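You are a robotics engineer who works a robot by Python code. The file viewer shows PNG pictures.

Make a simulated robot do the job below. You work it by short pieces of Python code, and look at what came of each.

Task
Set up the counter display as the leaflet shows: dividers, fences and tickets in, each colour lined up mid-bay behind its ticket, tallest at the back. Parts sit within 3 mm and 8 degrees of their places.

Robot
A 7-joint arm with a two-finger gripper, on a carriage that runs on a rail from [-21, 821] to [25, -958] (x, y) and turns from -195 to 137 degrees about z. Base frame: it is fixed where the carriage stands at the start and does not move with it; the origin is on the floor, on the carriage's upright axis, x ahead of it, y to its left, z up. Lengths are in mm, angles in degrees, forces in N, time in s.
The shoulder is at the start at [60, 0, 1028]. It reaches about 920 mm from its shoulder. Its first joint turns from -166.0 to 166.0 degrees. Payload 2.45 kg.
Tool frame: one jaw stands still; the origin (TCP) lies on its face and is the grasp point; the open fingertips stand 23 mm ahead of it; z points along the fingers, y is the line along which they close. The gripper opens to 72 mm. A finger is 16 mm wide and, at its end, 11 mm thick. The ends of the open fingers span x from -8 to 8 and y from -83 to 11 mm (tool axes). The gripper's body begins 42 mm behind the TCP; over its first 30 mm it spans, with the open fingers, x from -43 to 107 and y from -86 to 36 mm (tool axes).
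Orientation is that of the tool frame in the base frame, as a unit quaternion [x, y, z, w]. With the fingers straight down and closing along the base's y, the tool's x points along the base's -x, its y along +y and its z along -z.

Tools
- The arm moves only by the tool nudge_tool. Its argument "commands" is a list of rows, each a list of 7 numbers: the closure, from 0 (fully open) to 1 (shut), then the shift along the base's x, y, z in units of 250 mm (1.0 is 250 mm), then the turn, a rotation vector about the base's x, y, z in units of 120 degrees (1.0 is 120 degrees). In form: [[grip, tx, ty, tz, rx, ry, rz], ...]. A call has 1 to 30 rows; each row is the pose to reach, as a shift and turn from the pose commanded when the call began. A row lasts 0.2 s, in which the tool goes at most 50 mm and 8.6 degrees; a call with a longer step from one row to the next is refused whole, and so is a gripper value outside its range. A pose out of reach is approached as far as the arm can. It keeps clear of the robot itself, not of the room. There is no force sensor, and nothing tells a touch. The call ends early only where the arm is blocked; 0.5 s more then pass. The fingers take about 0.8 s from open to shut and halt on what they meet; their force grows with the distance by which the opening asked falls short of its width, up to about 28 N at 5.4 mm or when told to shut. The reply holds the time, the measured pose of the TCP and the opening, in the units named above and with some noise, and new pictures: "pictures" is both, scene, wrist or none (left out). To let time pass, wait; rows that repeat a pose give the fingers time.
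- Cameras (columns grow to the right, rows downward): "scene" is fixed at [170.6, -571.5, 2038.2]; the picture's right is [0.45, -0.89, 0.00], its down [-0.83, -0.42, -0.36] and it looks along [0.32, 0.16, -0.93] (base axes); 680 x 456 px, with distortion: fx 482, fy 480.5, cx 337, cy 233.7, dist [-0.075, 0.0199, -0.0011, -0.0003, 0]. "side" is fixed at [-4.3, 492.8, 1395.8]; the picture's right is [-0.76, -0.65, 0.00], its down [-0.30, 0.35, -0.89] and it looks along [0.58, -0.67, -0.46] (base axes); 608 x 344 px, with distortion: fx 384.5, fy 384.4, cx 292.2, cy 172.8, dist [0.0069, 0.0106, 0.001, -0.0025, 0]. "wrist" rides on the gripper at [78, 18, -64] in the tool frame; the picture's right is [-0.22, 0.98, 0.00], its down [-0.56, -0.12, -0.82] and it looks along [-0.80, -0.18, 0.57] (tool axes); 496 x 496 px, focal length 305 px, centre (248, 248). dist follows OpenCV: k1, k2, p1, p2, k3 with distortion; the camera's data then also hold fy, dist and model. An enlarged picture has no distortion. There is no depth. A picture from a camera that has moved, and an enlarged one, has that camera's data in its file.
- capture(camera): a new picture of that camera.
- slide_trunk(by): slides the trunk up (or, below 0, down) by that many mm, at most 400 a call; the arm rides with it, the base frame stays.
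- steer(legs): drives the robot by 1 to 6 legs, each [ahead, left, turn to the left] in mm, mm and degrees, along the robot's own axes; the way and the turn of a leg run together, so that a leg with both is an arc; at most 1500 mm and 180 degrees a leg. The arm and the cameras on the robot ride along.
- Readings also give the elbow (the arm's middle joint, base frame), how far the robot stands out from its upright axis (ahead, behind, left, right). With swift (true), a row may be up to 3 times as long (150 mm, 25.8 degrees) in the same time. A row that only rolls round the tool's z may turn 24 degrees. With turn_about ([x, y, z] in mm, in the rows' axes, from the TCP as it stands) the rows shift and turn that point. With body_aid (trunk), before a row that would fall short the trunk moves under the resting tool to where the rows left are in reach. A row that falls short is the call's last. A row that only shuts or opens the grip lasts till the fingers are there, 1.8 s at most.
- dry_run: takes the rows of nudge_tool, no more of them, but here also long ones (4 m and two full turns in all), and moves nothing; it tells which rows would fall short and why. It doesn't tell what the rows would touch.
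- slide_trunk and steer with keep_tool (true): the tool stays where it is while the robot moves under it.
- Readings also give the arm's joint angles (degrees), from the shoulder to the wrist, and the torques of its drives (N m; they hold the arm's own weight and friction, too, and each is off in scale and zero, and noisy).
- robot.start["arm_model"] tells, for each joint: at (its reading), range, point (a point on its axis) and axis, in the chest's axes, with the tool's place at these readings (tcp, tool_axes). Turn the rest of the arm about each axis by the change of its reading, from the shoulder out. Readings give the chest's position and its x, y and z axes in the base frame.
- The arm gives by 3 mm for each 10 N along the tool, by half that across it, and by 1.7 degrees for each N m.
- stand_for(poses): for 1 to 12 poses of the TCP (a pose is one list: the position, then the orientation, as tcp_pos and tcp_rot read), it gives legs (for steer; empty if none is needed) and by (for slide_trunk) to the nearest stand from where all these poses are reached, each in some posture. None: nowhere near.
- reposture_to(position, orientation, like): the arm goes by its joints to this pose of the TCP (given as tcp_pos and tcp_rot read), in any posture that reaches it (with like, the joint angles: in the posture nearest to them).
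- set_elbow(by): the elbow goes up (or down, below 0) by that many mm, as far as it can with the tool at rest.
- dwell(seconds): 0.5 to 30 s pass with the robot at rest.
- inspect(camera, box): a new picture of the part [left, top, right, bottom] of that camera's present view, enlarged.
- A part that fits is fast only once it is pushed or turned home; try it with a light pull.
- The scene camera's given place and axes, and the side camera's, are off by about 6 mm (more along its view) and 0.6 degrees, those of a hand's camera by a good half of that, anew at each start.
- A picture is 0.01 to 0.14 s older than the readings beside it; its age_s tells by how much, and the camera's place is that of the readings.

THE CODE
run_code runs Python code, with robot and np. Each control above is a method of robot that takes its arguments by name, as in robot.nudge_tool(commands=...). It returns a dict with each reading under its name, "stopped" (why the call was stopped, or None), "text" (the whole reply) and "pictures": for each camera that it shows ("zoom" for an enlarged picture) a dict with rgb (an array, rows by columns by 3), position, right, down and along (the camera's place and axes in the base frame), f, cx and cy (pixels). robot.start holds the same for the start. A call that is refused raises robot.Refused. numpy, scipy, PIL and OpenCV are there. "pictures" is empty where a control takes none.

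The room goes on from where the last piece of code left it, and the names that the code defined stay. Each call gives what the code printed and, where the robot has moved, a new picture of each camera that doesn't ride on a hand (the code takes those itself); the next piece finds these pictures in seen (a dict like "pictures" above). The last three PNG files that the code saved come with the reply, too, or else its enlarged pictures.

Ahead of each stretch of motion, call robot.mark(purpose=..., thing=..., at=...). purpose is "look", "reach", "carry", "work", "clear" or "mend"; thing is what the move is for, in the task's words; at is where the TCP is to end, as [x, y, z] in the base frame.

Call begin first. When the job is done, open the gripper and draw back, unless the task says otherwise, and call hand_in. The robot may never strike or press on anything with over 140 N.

Request:
begin()

```text
The code runs in /workdir/runs/start0.
time_s: 0.0
tcp_pos: [130.8, -405.1, 1156.9]
tcp_rot: [0.0, 1.0, 0.0, 0.001]
finger_gap: 71.8
joint angles: [51.3, 9.6, -33.0, 103.8, -17.4, 80.7, -109.1]
joint torques: [0.48, -13.41, -0.64, -8.55, 0.04, -0.11, -0.07]
elbow: [104.8, -89.6, 1425.3]
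trunk travel left (down, up): [-511.0, 79.0]
robot x, y, heading: [-0.3, -1.2, 0.2]
stands out: [218.0, 228.0, 1034.0, 1171.0]
chest position: [-1.3, 0.8, 1028.4]
chest axes: [[1.0, 0.0, 0.0], [0.0, 1.0, 0.0], [0.0, 0.0, 1.0]]
at 0 s; pictures: scene, side
```

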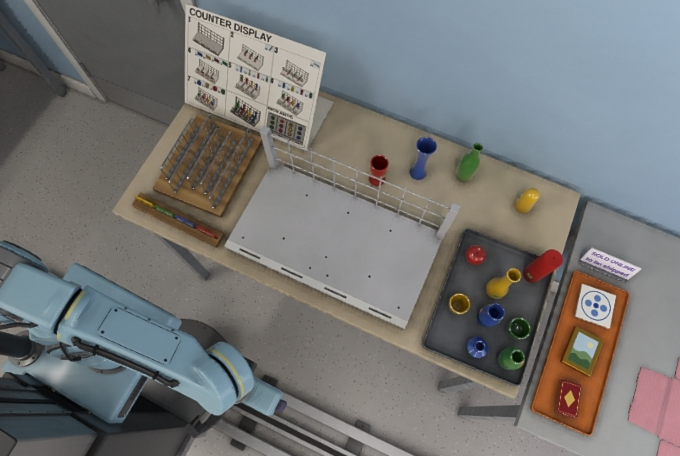

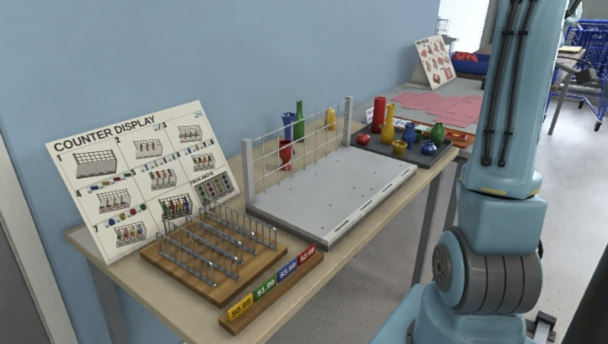

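```python
from PIL import Image
import json
print({k:v for k,v in robot.start.items() if k not in('pictures',)})
for k,p in robot.start['pictures'].items():
    print(k,{a:b for a,b in p.items() if a!='rgb'})
def save(p,name,scale=1):
    im=Image.fromarray(np.asarray(p['rgb']).astype('uint8'))
    if scale!=1: im=im.resize((int(im.width*scale),int(im.height*scale)),Image.LANCZOS)
    im.save(name)
r=robot.inspect(camera='scene',box=[175,0,335,150]); z=r['pictures']['zoom']; print({a:b for a,b in z.items() if a!='rgb'},z['rgb'].shape); save(z,'a.png')
r=robot.inspect(camera='side',box=[40,95,245,270]); z=r['pictures']['zoom']; save(z,'b.png')
```

```text
{'stopped': None, 'text': 'time_s: 0.0\ntcp_pos: [130.8, -405.1, 1156.9]\ntcp_rot: [0.0, 1.0, 0.0, 0.001]\nfinger_gap: 71.8\njoint angles: [51.3, 9.6, -33.0, 103.8, -17.4, 80.7, -109.1]\njoint torques: [0.48, -13.41, -0.64, -8.55, 0.04, -0.11, -0.07]\nelbow: [104.8, -89.6, 1425.3]\ntrunk travel left (down, up): [-511.0, 79.0]\nrobot x, y, heading: [-0.3, -1.2, 0.2]\nstands out: [218.0, 228.0, 1034.0, 1171.0]\nchest position: [-1.3, 0.8, 1028.4]\nchest axes: [[1.0, 0.0, 0.0], [0.0, 1.0, 0.0], [0.0, 0.0, 1.0]]', 'time_s': 0.0, 'tcp_pos': [130.8, -405.1, 1156.9], 'tcp_rot': [0.0, 1.0, 0.0, 0.001], 'finger_gap': 71.8, 'joint angles': [51.3, 9.6, -33.0, 103.8, -17.4, 80.7, -109.1], 'joint torques': [0.48, -13.41, -0.64, -8.55, 0.04, -0.11, -0.07], 'elbow': [104.8, -89.6, 1425.3], 'trunk travel left (down, up)': [-511.0, 79.0], 'robot x, y, heading': [-0.3, -1.2, 0.2], 'stands out': [218.0, 228.0, 1034.0, 1171.0], 'chest position': [-1.3, 0.8, 1028.4], 'chest axes': [[1.0, 0.0, 0.0], [0.0, 1.0, 0.0], [0.0, 0.0, 1.0]], 'arm_model': {'at': [51.29, 9.58, -33.03, 103.81, -17.43, 80.73, -109.07], 'range': [[-164.0, 164.0], [-84.0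, 118.0], [-147.0, 147.0], [2.0, 147.0], [-164.0, 164.0], [-164.0, 164.0], [-172.0, 172.0]], 'point': [[60.0, 0.0, -168.4], [60.0, 0.0, 0.0], [72.7, -15.8, 120.1], [105.8, -90.5, 394.9], [117.1, -200.4, 391.8], [131.3, -404.6, 310.0], [131.3, -404.6, 240.0]], 'axis': [[0.0, 0.0, -1.0], [0.7803, 0.6254, 0.0], [0.1041, -0.1299, 0.986], [0.9903, 0.105, -0.0907], [0.0643, -0.9265, -0.3709], [0.8184, -0.2829, -0.5001], [0.0, -0.0001, -1.0]], 'slides': [False, False, False, False, False, False, False], 'tcp': [131.3, -404.6, 128.4], 'tool_axes': [[-1.0, 0.0, 0.0], [0.0, 1.0, -0.0001], [0.0, -0.0001, -1.0]]}}
scene {'position': array([ 170.6, -571.5, 2038.2]), 'right': array([ 0.4514, -0.8923,  0.    ]), 'down': array([-0.8338, -0.4219, -0.356 ]), 'along': array([ 0.3177,  0.1607, -0.9345]), 'f': 482.0, 'cx': 337.0, 'cy': 233.7, 'fy': 480.5, 'dist': array([-0.075 ,  0.0199, -0.0011, -0.0003,  0.    ]), 'model': 'radial', 'age_s': 0.065}
wrist {'position': array([  52.5, -387.5, 1219.4]), 'right': array([ 2.185e-01,  9.758e-01, -4.000e-04]), 'down': array([ 0.5607, -0.1252,  0.8185]), 'along': array([ 0.7988, -0.1791, -0.5744]), 'f': 304.6, 'cx': 248.0, 'cy': 248.0, 'age_s': 0.045}
side {'position': array([  -4.3,  492.8, 1395.8]), 'right': array([-0.7567, -0.6537,  0.    ]), 'down': array([-0.302 ,  0.3496, -0.8869]), 'along': array([ 0.5798, -0.6711, -0.462 ]), 'f': 384.5, 'cx': 292.2, 'cy': 172.8, 'fy': 384.4, 'dist': array([ 0.0069,  0.0106,  0.001 , -0.0025,  0.    ]), 'model': 'radial', 'age_s': 0.112}
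{'position': array([ 170.6, -571.5, 2038.2]), 'right': array([ 0.4514, -0.8923,  0.    ]), 'down': array([-0.8338, -0.4219, -0.356 ]), 'along': array([ 0.3177,  0.1607, -0.9345]), 'f': 1409.4, 'cx': 585.3, 'cy': 701.3, 'age_s': 0.065} (455, 680, 3)
at 0 s; pictures: a.png, b.png
```

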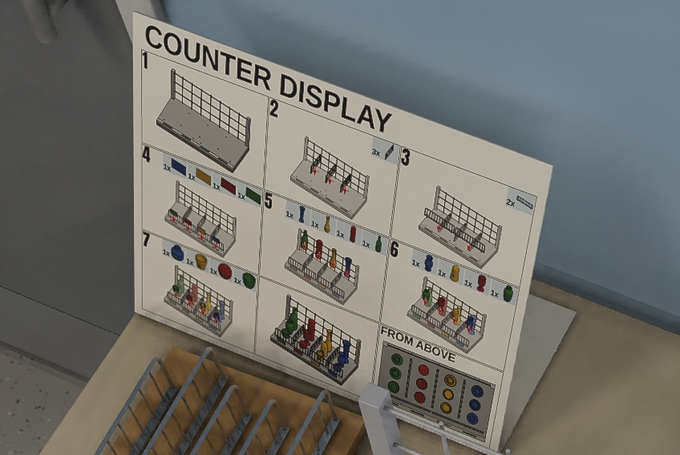

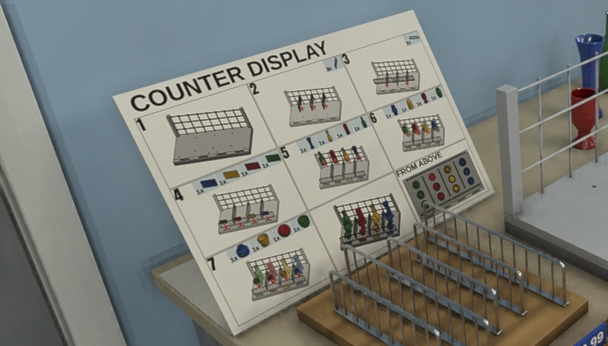

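```python
def zoom(cam,box,name=None,scale=1):
    r=robot.inspect(camera=cam,box=[float(b) for b in box]); z=r['pictures']['zoom']
    if name: save(z,name,scale)
    return z
z=zoom('scene',[180,15,280,85],'a.png',1.8)
z=zoom('scene',[235,30,335,100],'b.png',1.8)
z=zoom('scene',[222,85,322,152],'c.png',1.8)
```

```text
at 0 s; pictures: a.png, b.png, c.png
```

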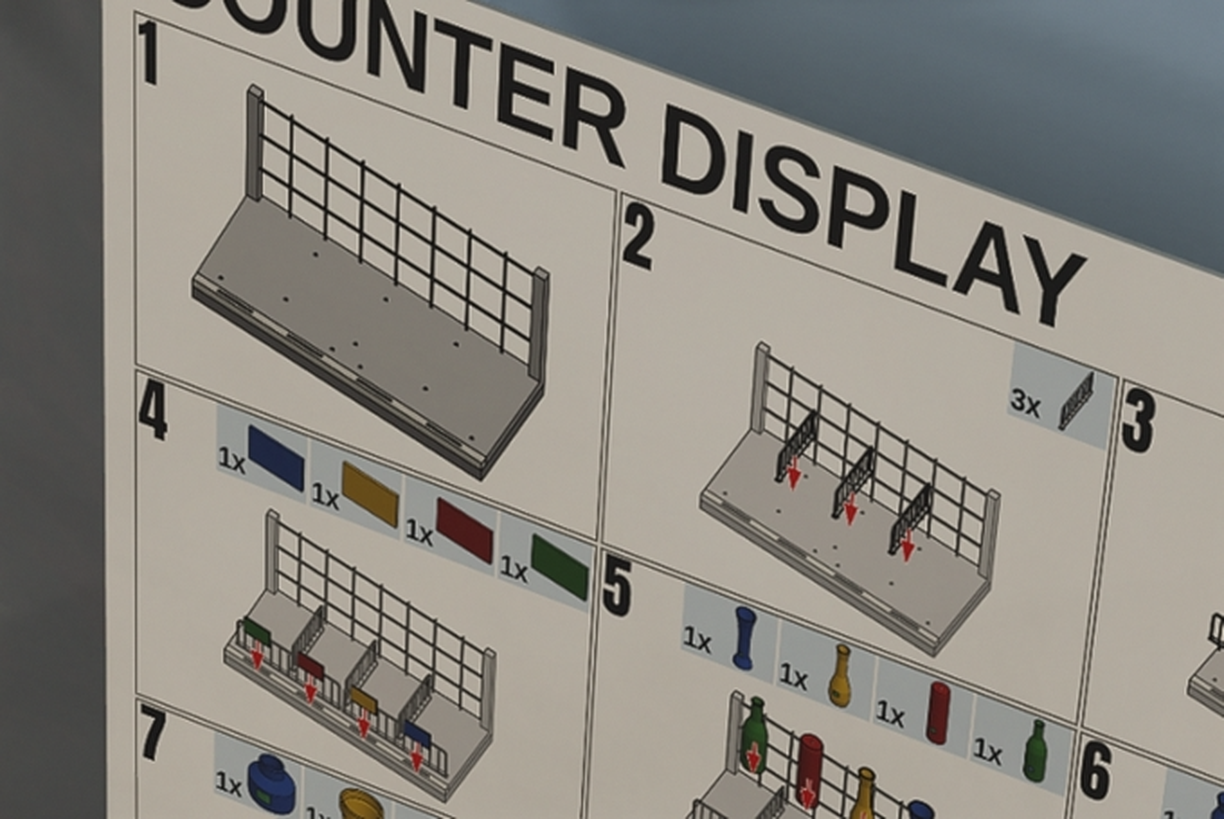

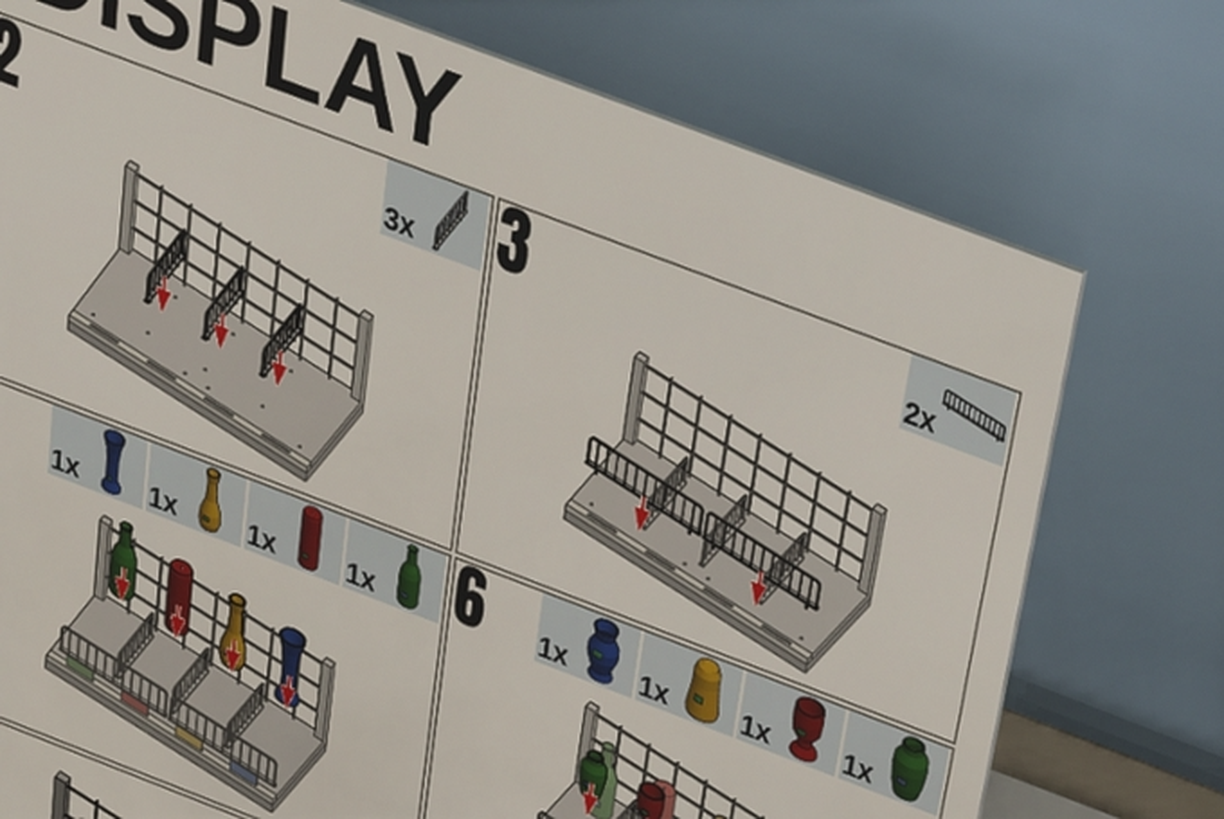

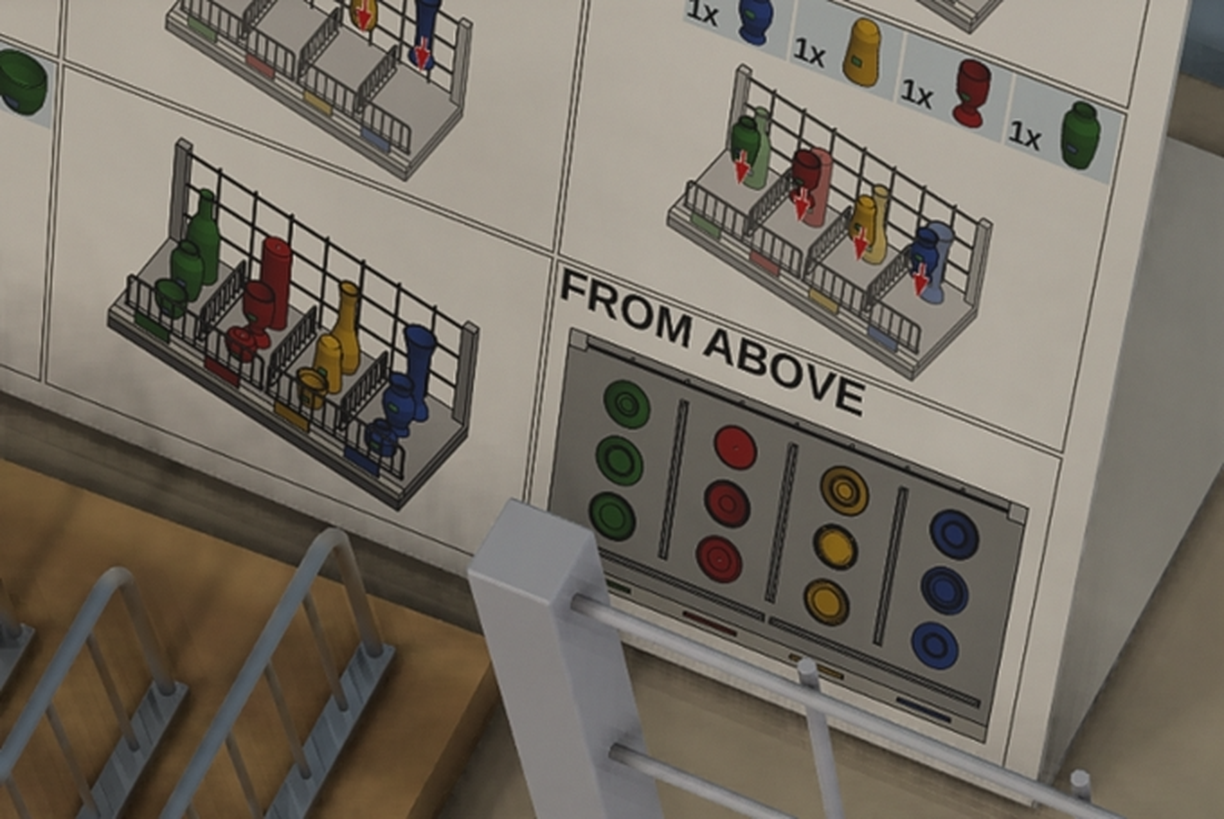

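```python
z=zoom('scene',[178,58,278,128],'a.png',1.8)
z=zoom('scene',[135,105,275,225],'b.png',1.8)
z=zoom('scene',[125,180,235,255],'c.png',1.8)
```

```text
at 0 s; pictures: a.png, b.png, c.png
```

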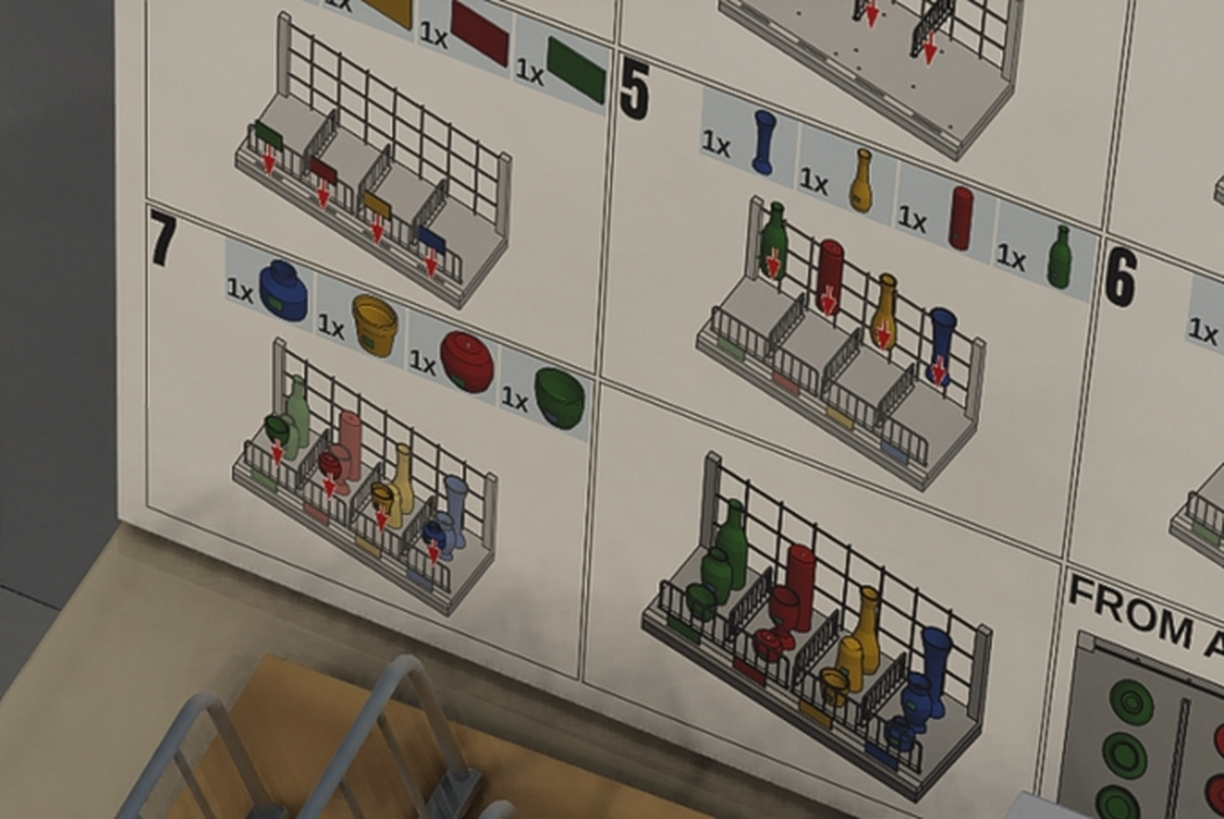

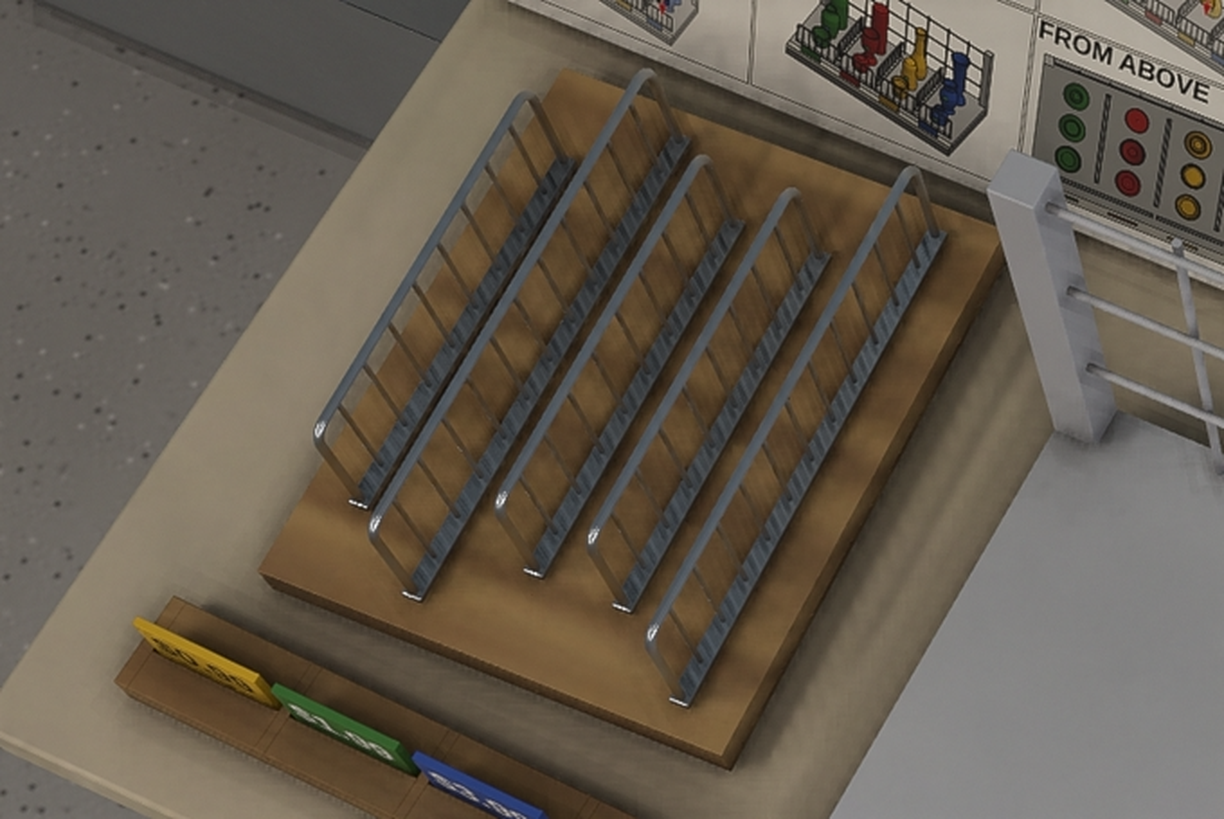

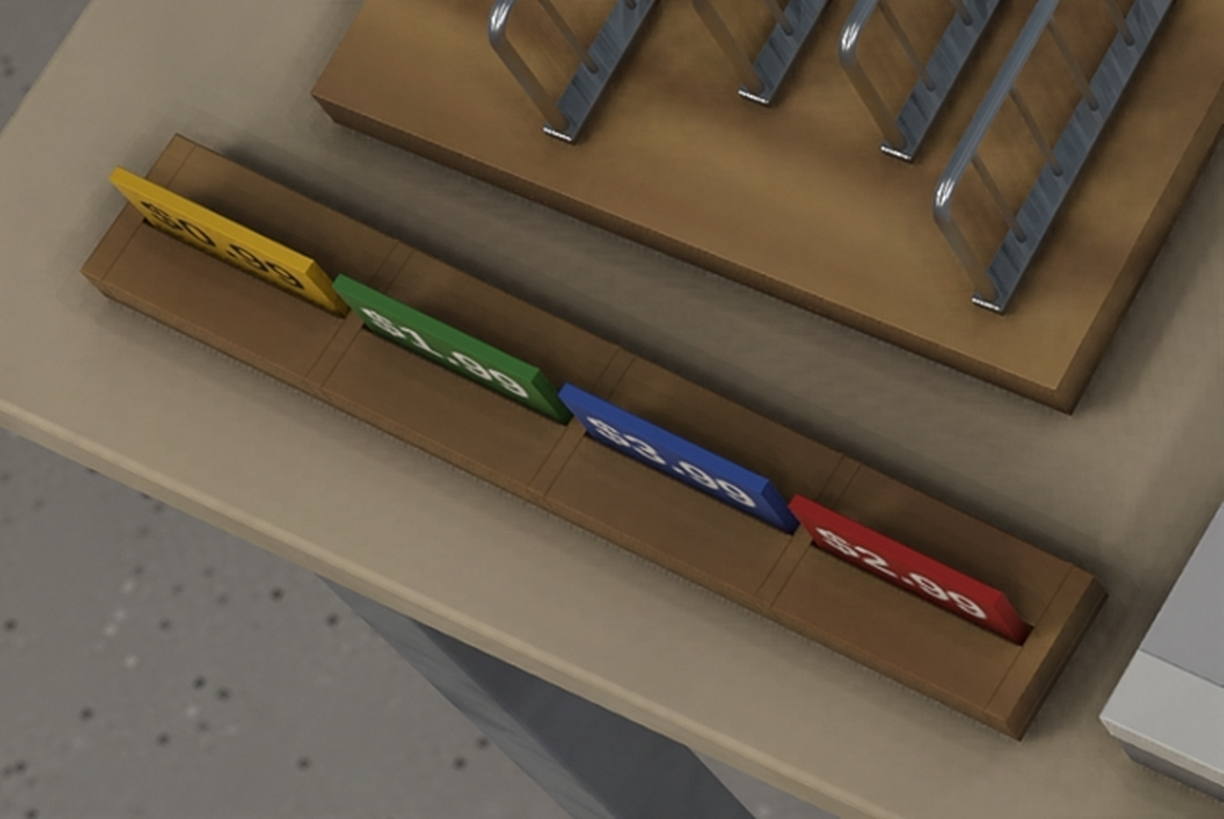

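```python
z=zoom('scene',[415,220,575,390],'a.png',1.8)
z=zoom('scene',[355,125,555,230],'b.png',1.8)
z=zoom('scene',[215,120,470,335],'c.png',1.8)
```

```text
at 0 s; pictures: a.png, b.png, c.png
```

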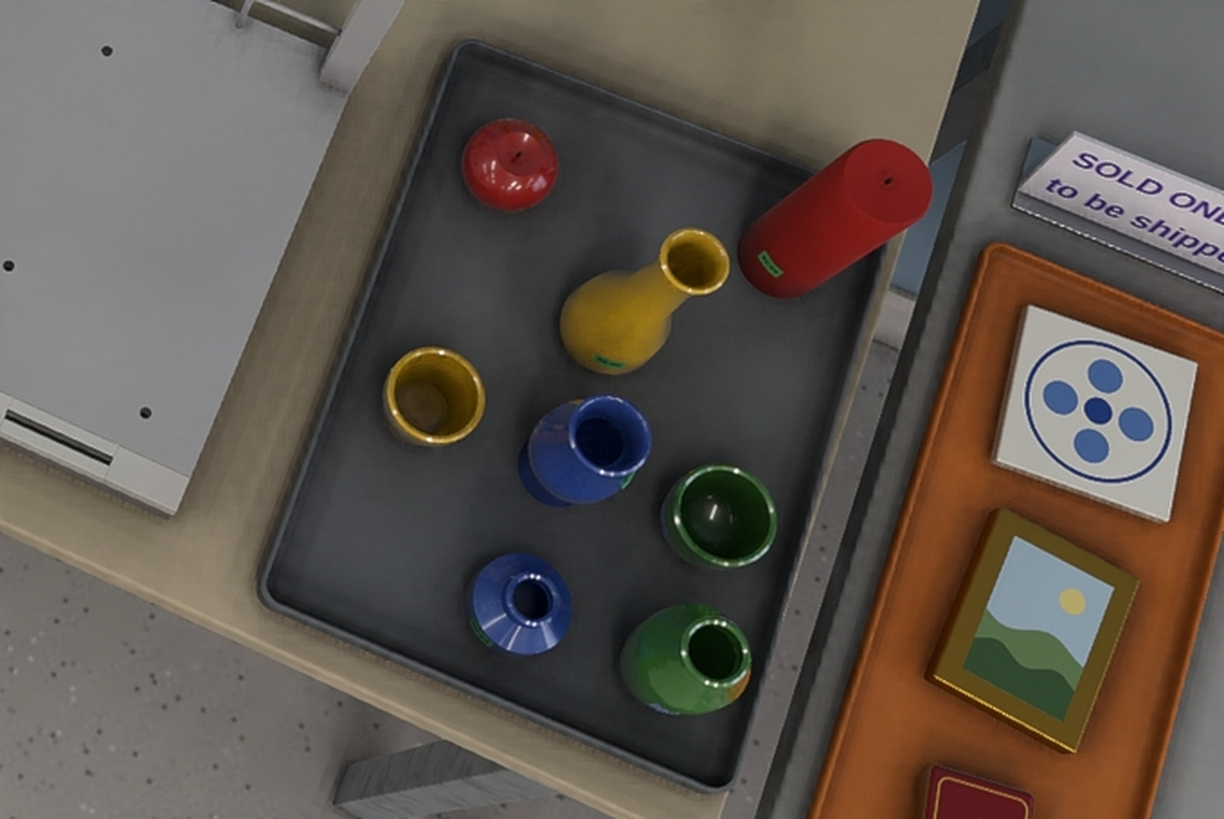

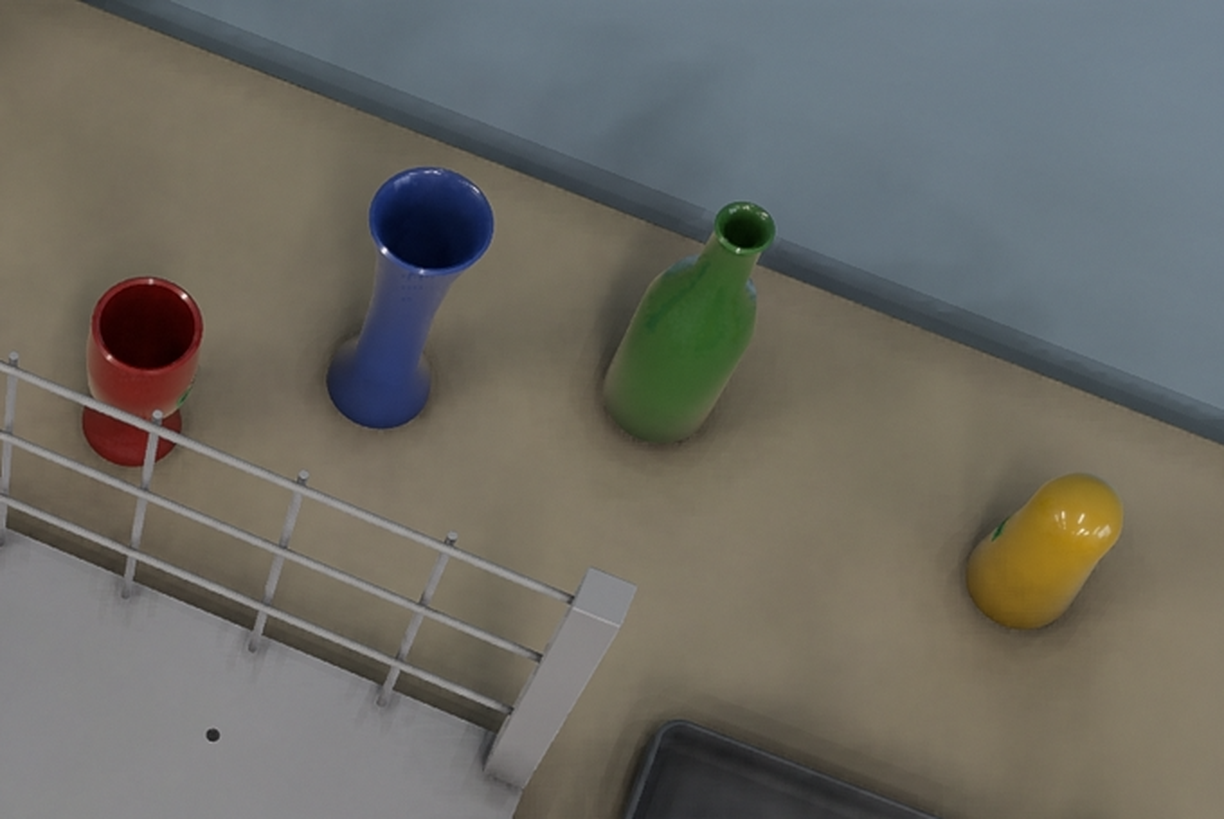

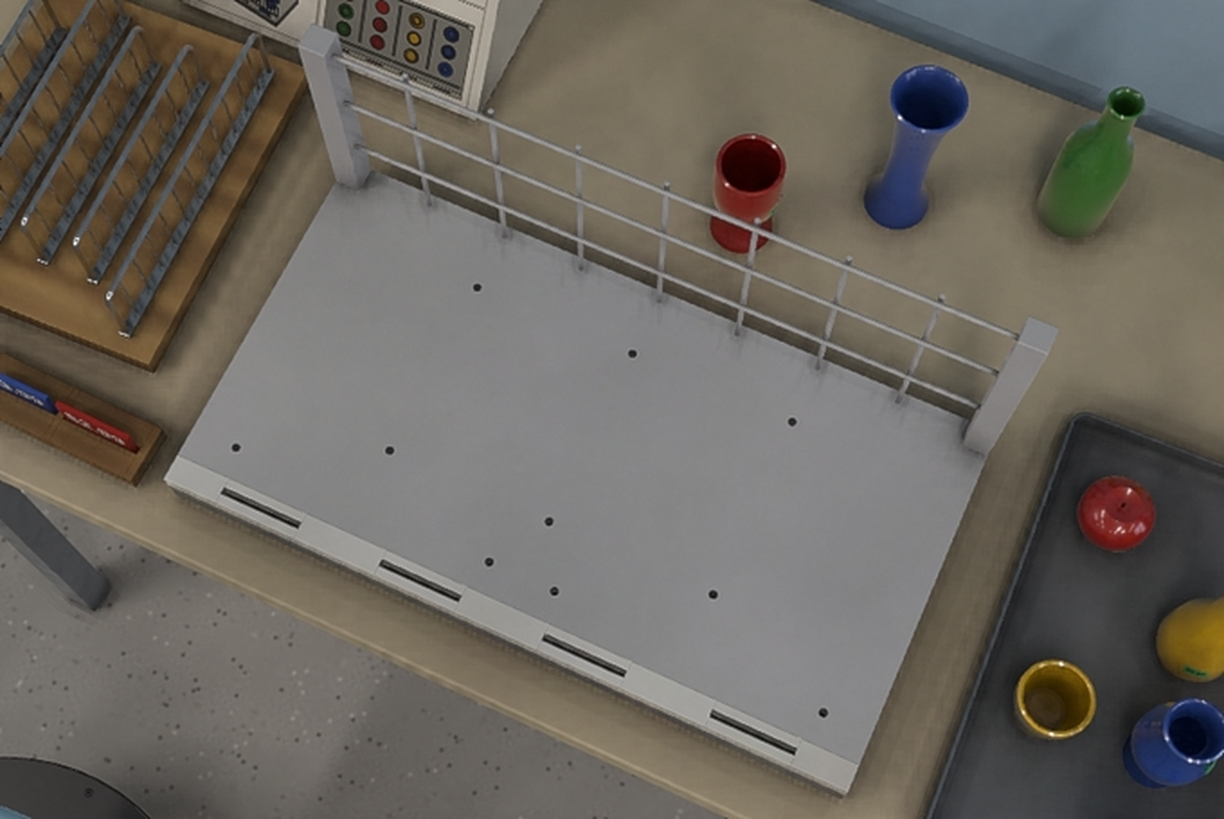

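```python
z=zoom('side',[130,195,330,340],'a.png',2)
z=zoom('side',[345,85,465,175],'b.png',2)
z=zoom('side',[235,85,425,255],'c.png',2)
```

```text
at 0 s; pictures: a.png, b.png, c.png
```

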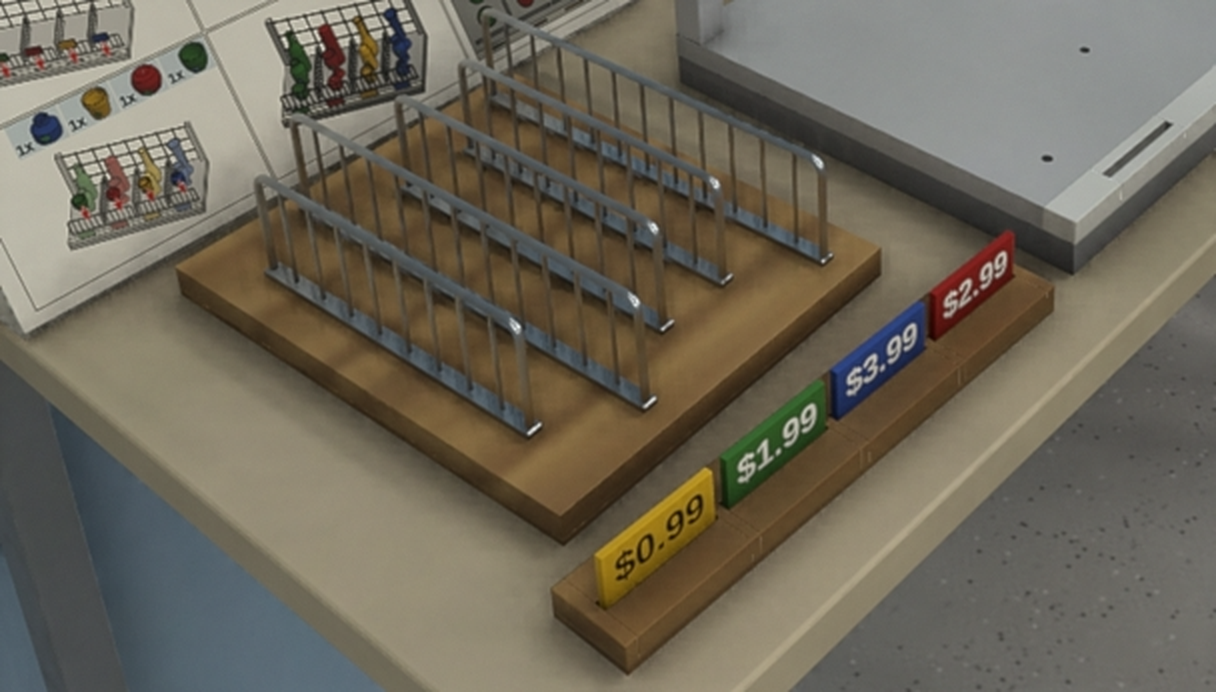

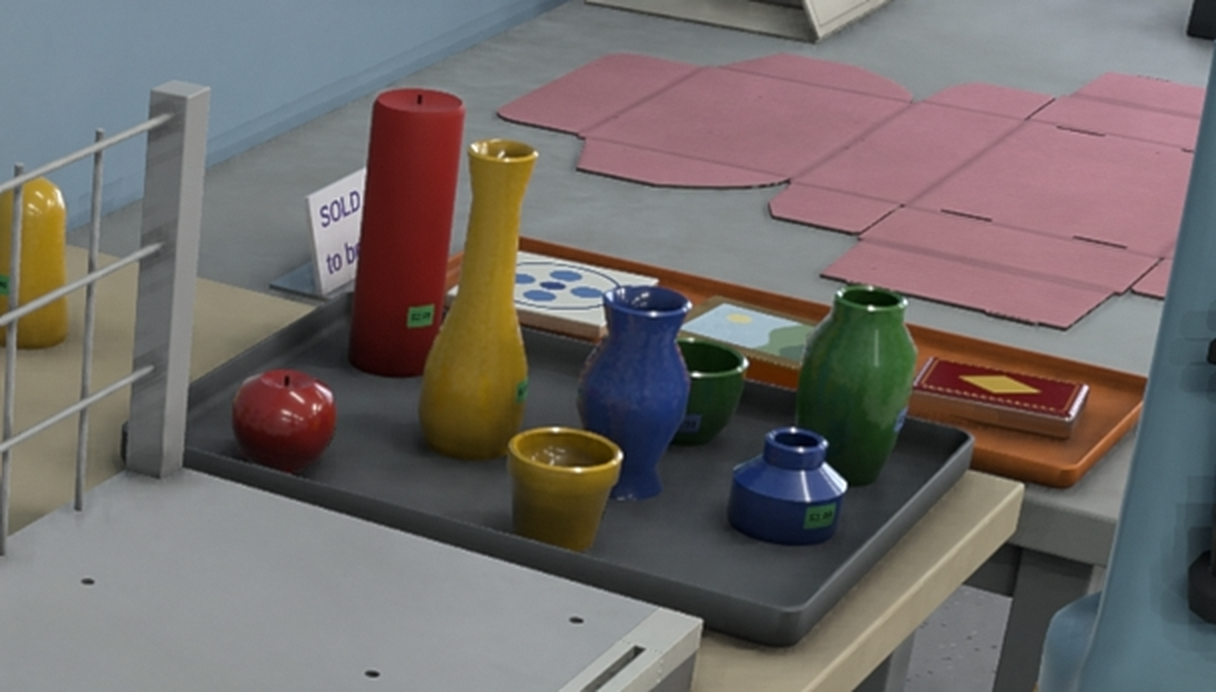

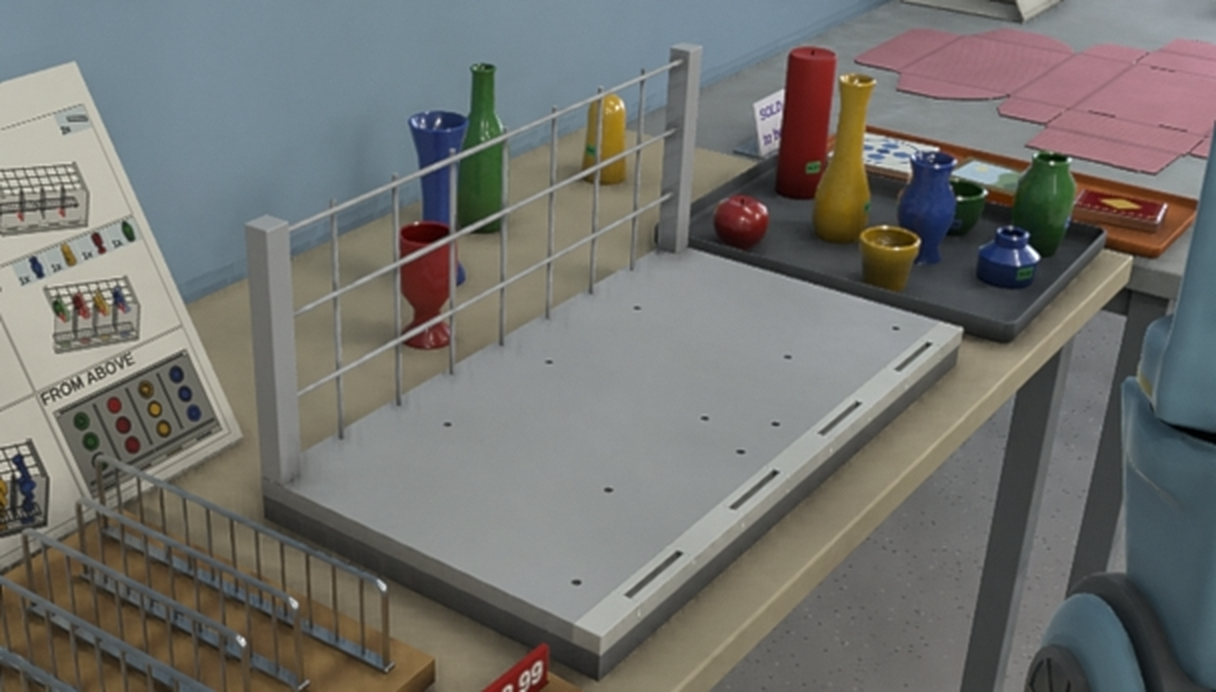

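```python
import cv2
from scipy.spatial.transform import Rotation as Rot
from scipy.optimize import least_squares
np.set_printoptions(precision=2,suppress=True,linewidth=160)
r=robot.capture(camera='wrist'); save(r['pictures']['wrist'],'a.png',2)
print({k:v for k,v in r.items() if k not in('pictures','text')})
z=zoom('scene',[190,330,330,440],'b.png',1.6)
z=zoom('side',[400,0,608,344],'c.png',2)
```

```text
{'stopped': None, 'taken': ''}
at 0 s; pictures: a.png, b.png, c.png
```

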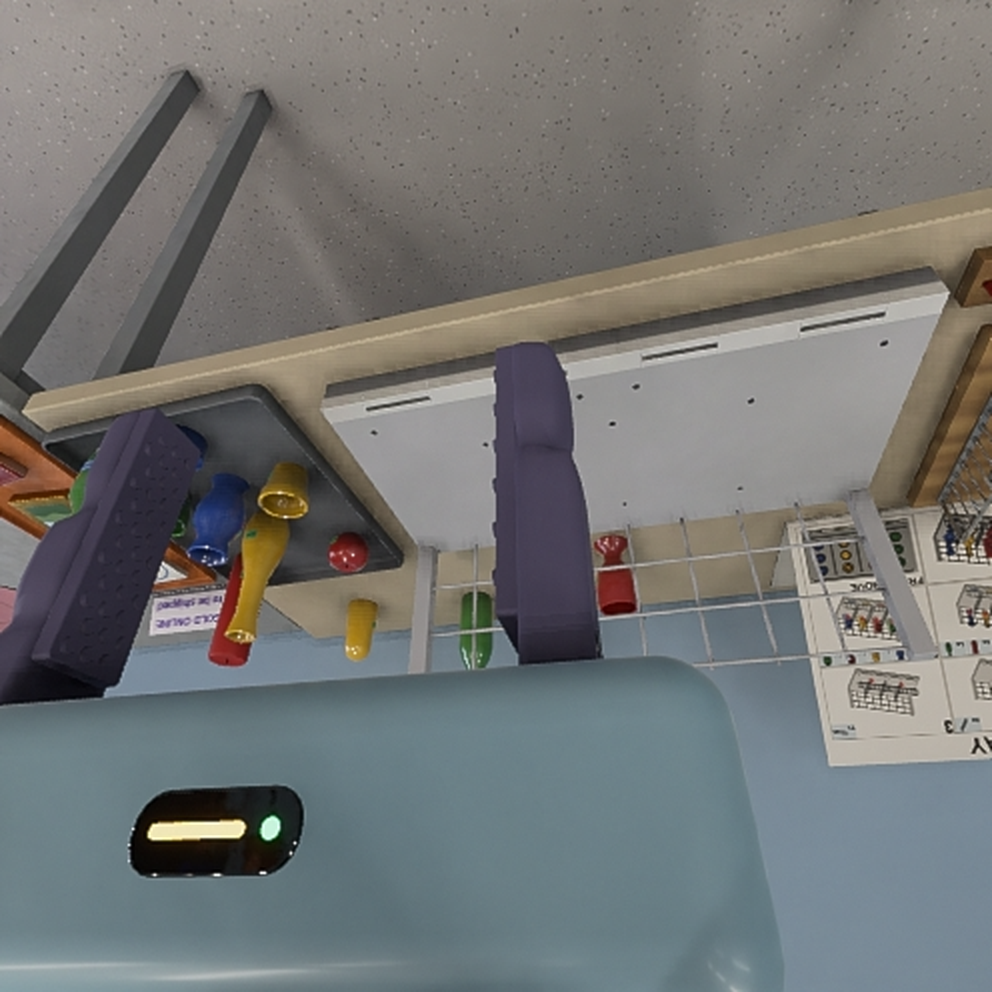

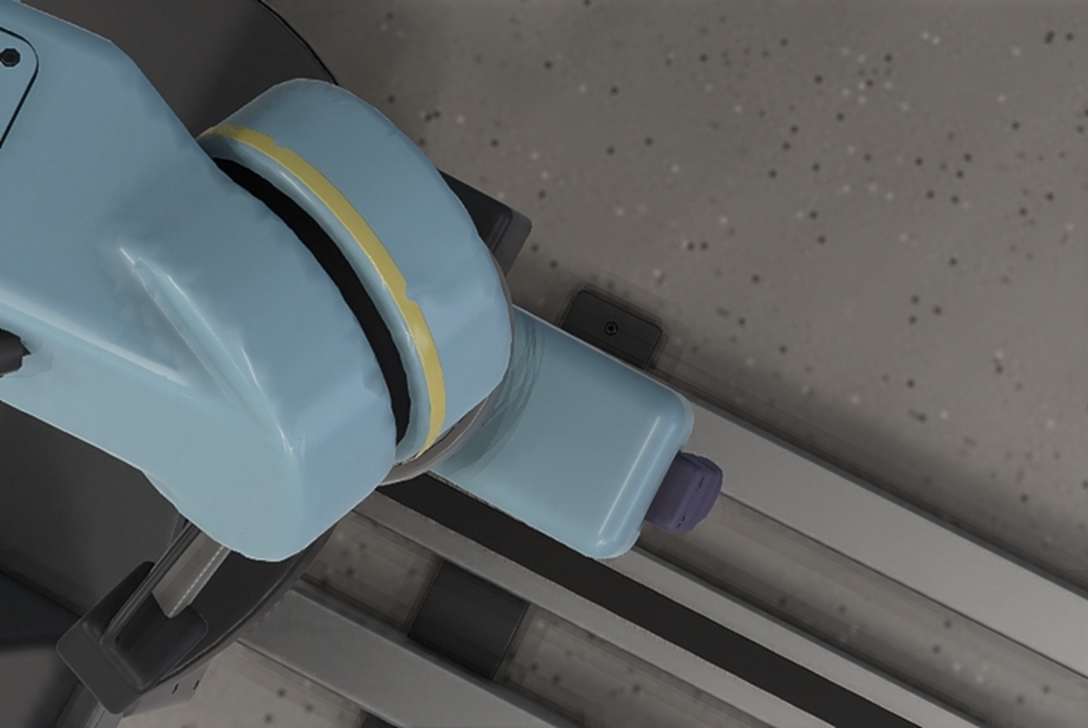

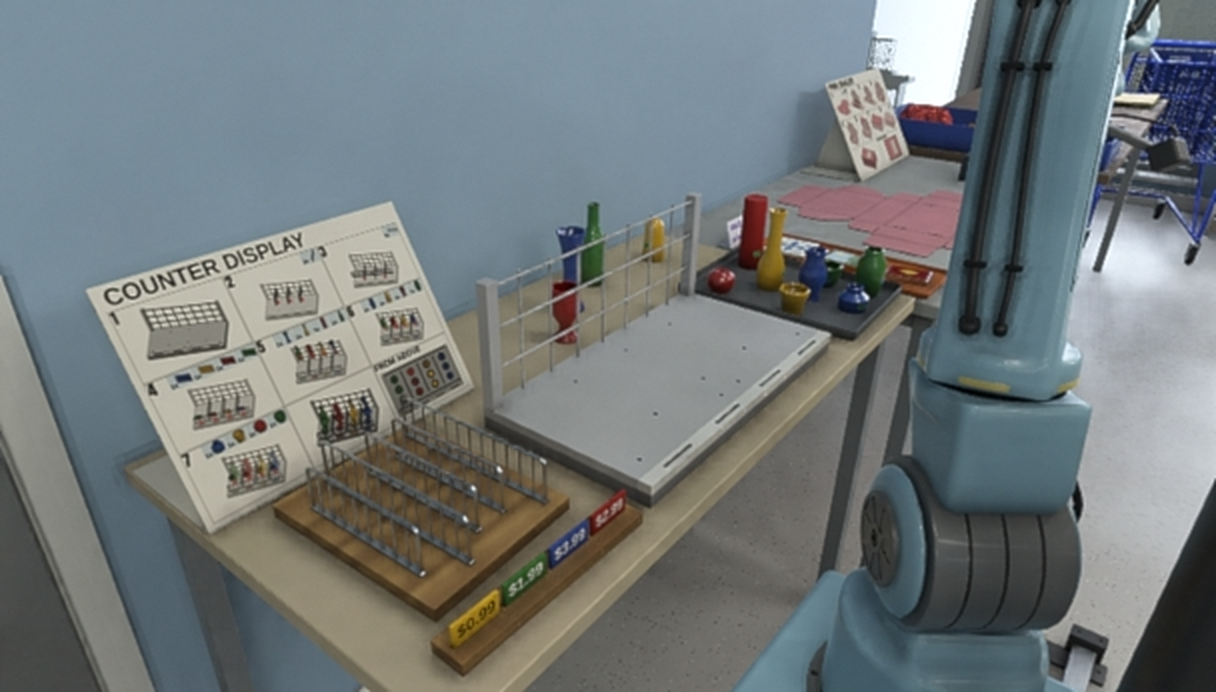

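```python
CAM={k:dict(robot.start['pictures'][k]) for k in ('scene','side')}
def Rc(p):
    R=np.stack([p['right'],p['down'],p['along']],1).astype(float)
    u,s,vt=np.linalg.svd(R); return u@vt
def norm_xy(p,uv):
    uv=np.asarray(uv,float).reshape(-1,2)
    if 'dist' in p and p.get('dist') is not None:
        K=np.array([[p['f'],0,p['cx']],[0,p.get('fy',p['f']),p['cy']],[0,0,1]])
        return cv2.undistortPointsIter(uv.reshape(-1,1,2),K,np.array(p['dist'],float),None,None,(3,50,1e-9)).reshape(-1,2)
    return (uv-[p['cx'],p['cy']])/[p['f'],p.get('fy',p['f'])]
def rawproj(p,P,pose=None):
    P=np.asarray(P,float).reshape(-1,3)
    c,R=(p['position'],Rc(p)) if pose is None else pose
    q=(P-c)@R
    if 'dist' in p:
        K=np.array([[p['f'],0,p['cx']],[0,p.get('fy',p['f']),p['cy']],[0,0,1]])
        return cv2.projectPoints(q,np.zeros(3),np.zeros(3),K,np.array(p['dist'],float))[0].reshape(-1,2)
    return q[:,:2]/q[:,2:]*p['f']+[p['cx'],p['cy']]
def ray0(p,uv):
    n=norm_xy(p,uv)[0]; d=Rc(p)@np.array([n[0],n[1],1]); return np.array(p['position'],float),d/np.linalg.norm(d)
def tri(rays):
    A=np.zeros((3,3));b=np.zeros(3)
    for c,d in rays:
        M=np.eye(3)-np.outer(d,d);A+=M;b+=M@c
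    P=np.linalg.solve(A,b)
    return P,[float(np.linalg.norm(np.cross(P-c,d))) for c,d in rays]
zs=zoom('scene',[215,120,470,335]); zd=zoom('side',[235,85,425,255])
hs={'d1b':((477,287),(447,424)),'d2b':((632,353),(549,362)),'d3b':((792,421),(637,308)),
'd1f':((389,450),(608,490)),'d2f':((549,521),(705,418)),'d3f':((713,594),(788,357)),
'f1l':((236,447),(576,582)),'f1r':((489,562),(740,452)),'f2l':((554,591),(776,424)),'f2r':((823,712),(896,328))}
H0={}
for k,(a,b) in hs.items():
    P,e=tri([ray0(zs,np.array(a)/1.8),ray0(zd,np.array(b)/2)]);H0[k]=P;print(k,P,np.round(e,1))
w0=robot.capture(camera='wrist')['pictures']['wrist']
for k in H0: print(k,rawproj(w0,H0[k])*2)
```

```text
d1b [ 640.38 -240.87  834.84] [4. 4.]
d2b [ 644.23 -365.27  834.64] [4.3 4.3]
d3b [ 648.5  -489.95  834.24] [4.3 4.3]
d1f [ 500.53 -244.8   834.5 ] [3.7 3.7]
d2f [ 504.53 -369.8   834.48] [3.8 3.8]
d3f [ 508.47 -494.25  833.99] [4.1 4.1]
f1l [ 453.85 -147.08  834.36] [3.5 3.5]
f1r [ 460.02 -346.11  833.74] [3.4 3.4]
f2l [ 461.2  -395.9   834.34] [3.9 3.9]
f2r [ 467.77 -595.06  834.36] [4. 4.]
d1b [[745.2  492.74]]
d2b [[629.51 508.38]]
d3b [[521.89 522.98]]
d1f [[757.23 406.01]]
d2f [[618.26 428.8 ]]
d3f [[491.59 449.17]]
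f1l [[889.93 349.09]]
f1r [[642.3  391.69]]
f2l [[586.15 401.69]]
f2r [[380.72 437.8 ]]
at 0 s; pictures: 019_zoom.png, 020_zoom.png
```

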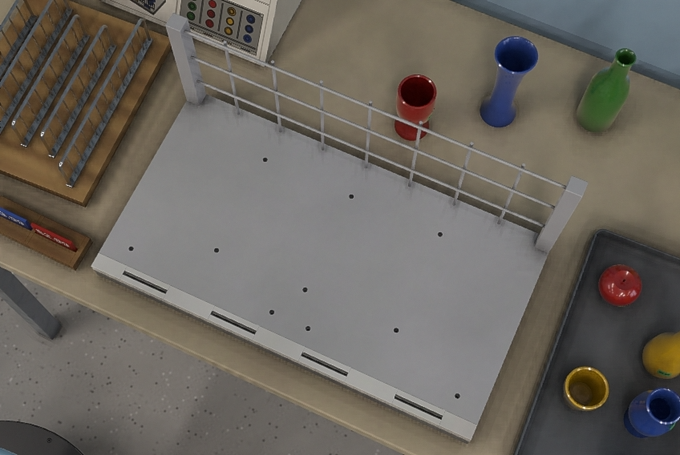

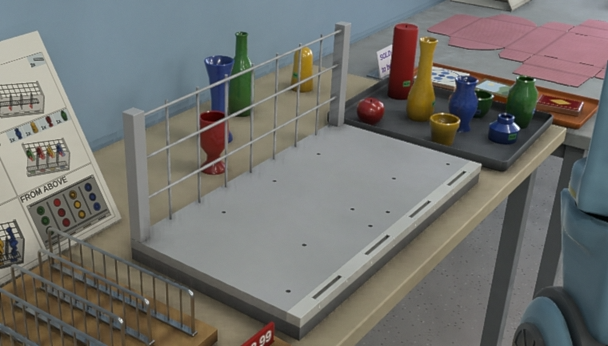

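```python
SZ={'scene':(680,456),'side':(608,344),'wrist':(496,496)}
def zoom_at(cam,P,mag=6,p=None,name=None,scale=1):
    if p is None: p=CAM[cam]
    uv=rawproj(p,P)[0]; W,Hh=SZ[cam]; w=W/mag/2;h=Hh/mag/2
    u=np.clip(uv[0],w,W-w);v=np.clip(uv[1],h,Hh-h)
    return zoom(cam,[u-w,v-h,u+w,v+h],name,scale)
def blob(z,uv,rad=14,search=20):
    g=cv2.cvtColor(np.asarray(z['rgb']).astype('uint8'),cv2.COLOR_RGB2GRAY).astype(float)
    gs=cv2.GaussianBlur(g,(0,0),2.5)
    u,v=int(round(uv[0])),int(round(uv[1]))
    v0=max(v-search,0);u0=max(u-search,0)
    sub=gs[v0:v+search+1,u0:u+search+1]; iy,ix=np.unravel_index(sub.argmin(),sub.shape); u=u0+ix;v=v0+iy
    for it in range(2):
        v0=max(v-rad,0);u0=max(u-rad,0)
        sub=g[v0:v+rad+1,u0:u+rad+1]; bg=np.median(np.r_[sub[0],sub[-1],sub[:,0],sub[:,-1]])
        lo=np.percentile(sub,2)
        w=np.clip((bg-sub)/(bg-lo),0,1); w=np.clip((w-0.25)/0.35,0,1)
        yy,xx=np.mgrid[:sub.shape[0],:sub.shape[1]]
        c=np.array([(w*xx).sum()/w.sum()+u0,(w*yy).sum()/w.sum()+v0]); u,v=int(round(c[0])),int(round(c[1]))
    return c,w.sum()
OBS=[]  # (cam, key, normxy, tcp pose or None, nominal pose)
tiles=[]
for cam in('scene','side','wrist'):
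    row=[]
    for k,P in H0.items():
        p=CAM[cam] if cam!='wrist' else w0
        if cam=='wrist' and k in('d3b','d3f'): row.append(np.zeros((100,100,3),'uint8'));continue
        z=zoom_at(cam,P,p=p)
        uv=rawproj(z,P)[0]
        if cam=='wrist': uv=uv+[-16,-15]
        c,a=blob(z,uv,search=25)
        OBS.append(dict(cam=cam,key=k,n=norm_xy(z,c+(0.5 if cam=='wrist' else 0))[0],c=np.array(z['position']),R=Rc(z),view=cam+'0'))
        print(cam,k,c,round(a),z['f'],z['cx'],z['cy'])
        im=cv2.getRectSubPix(np.asarray(z['rgb']).astype('uint8'),(50,50),tuple(map(float,c))); row.append(cv2.resize(im,(100,100),interpolation=cv2.INTER_CUBIC))
    tiles.append(np.hstack(row))
Image.fromarray(np.vstack(tiles)).save('a.png')
```

```text
scene d1b [340.77 220.23] 131 2871.7 520.5 450.7
scene d2b [340.18 219.36] 136 2871.7 274.4 345.0
scene d3b [339.06 219.05] 143 2868.4 20.8 236.9
scene d1f [342.34 220.  ] 145 2865.1 659.7 192.8
scene d2f [340.7  219.17] 149 2871.7 406.8 79.2
scene d3f [339.53 218.57] 155 2861.9 146.7 -36.3
scene f1l [341.59 220.04] 145 2855.4 899.9 197.2
scene f1r [341.02 218.75] 151 2865.1 501.5 15.4
scene f2l [341.05 219.09] 152 2868.4 398.7 -31.1
scene f2r [338.95 218.65] 162 2839.4 -24.6 -219.4
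side d1b [310.33 175.99] 62 2306.2 320.4 77.7
side d2b [310.01 175.6 ] 49 2306.2 169.9 169.2
side d3b [310.28 175.47] 41 2304.3 39.9 248.6
side d1f [311.23 175.05] 77 2304.3 83.3 -19.9
side d2f [310.29 175.65] 60 2304.3 -60.0 86.3
side d3f [310.17 174.77] 49 2304.3 -182.4 176.0
side f1l [311.06 175.62] 103 2306.2 130.4 -155.5
side f1r [310.76 174.59] 67 2302.4 -111.9 35.9
side f2l [310.15 175.16] 61 2304.3 -164.5 77.3
side f2r [329.1  141.47] 515 2302.4 -341.1 218.1
wrist d1b [232.78 234.53] 136 1826.6 -499.3 257.9
wrist d2b [232.28 235.06] 121 1826.6 -152.3 210.8
wrist d1f [229.01 233.  ] 235 1828.8 -536.2 518.2
wrist d2f [230.09 233.02] 202 1826.6 -118.8 449.5
wrist f1l [230.86 230.54] 326 1826.6 -933.2 688.5
wrist f1r [229.03 233.31] 254 1826.6 -190.7 560.8
wrist f2l [228.74 232.95] 243 1826.6 -22.2 530.8
wrist f2r [227.82 232.88] 194 1826.6 593.8 422.5
at 0 s; pictures: a.png
```

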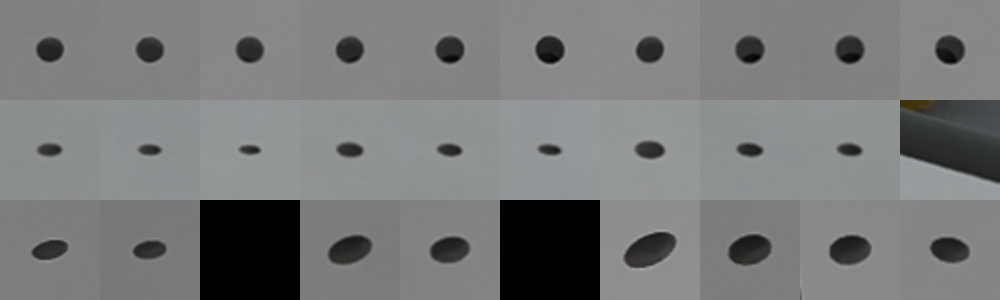

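```python
z=zoom_at('side',H0['f2r']); c,a=blob(z,(310,175),rad=10,search=6); print(c,a)
for o in OBS:
    if o['cam']=='side' and o['key']=='f2r': o['n']=norm_xy(z,c)[0]
ZA=zoom('scene',[148,150,248,222],'a.png',2)
ZB=zoom('scene',[170,108,270,175],'b.png',2)
ZC=zoom('side',[190,225,291,292],'c.png',2)
```

```text
[310.24 175.18] 41.88030888030888
at 0 s; pictures: a.png, b.png, c.png
```

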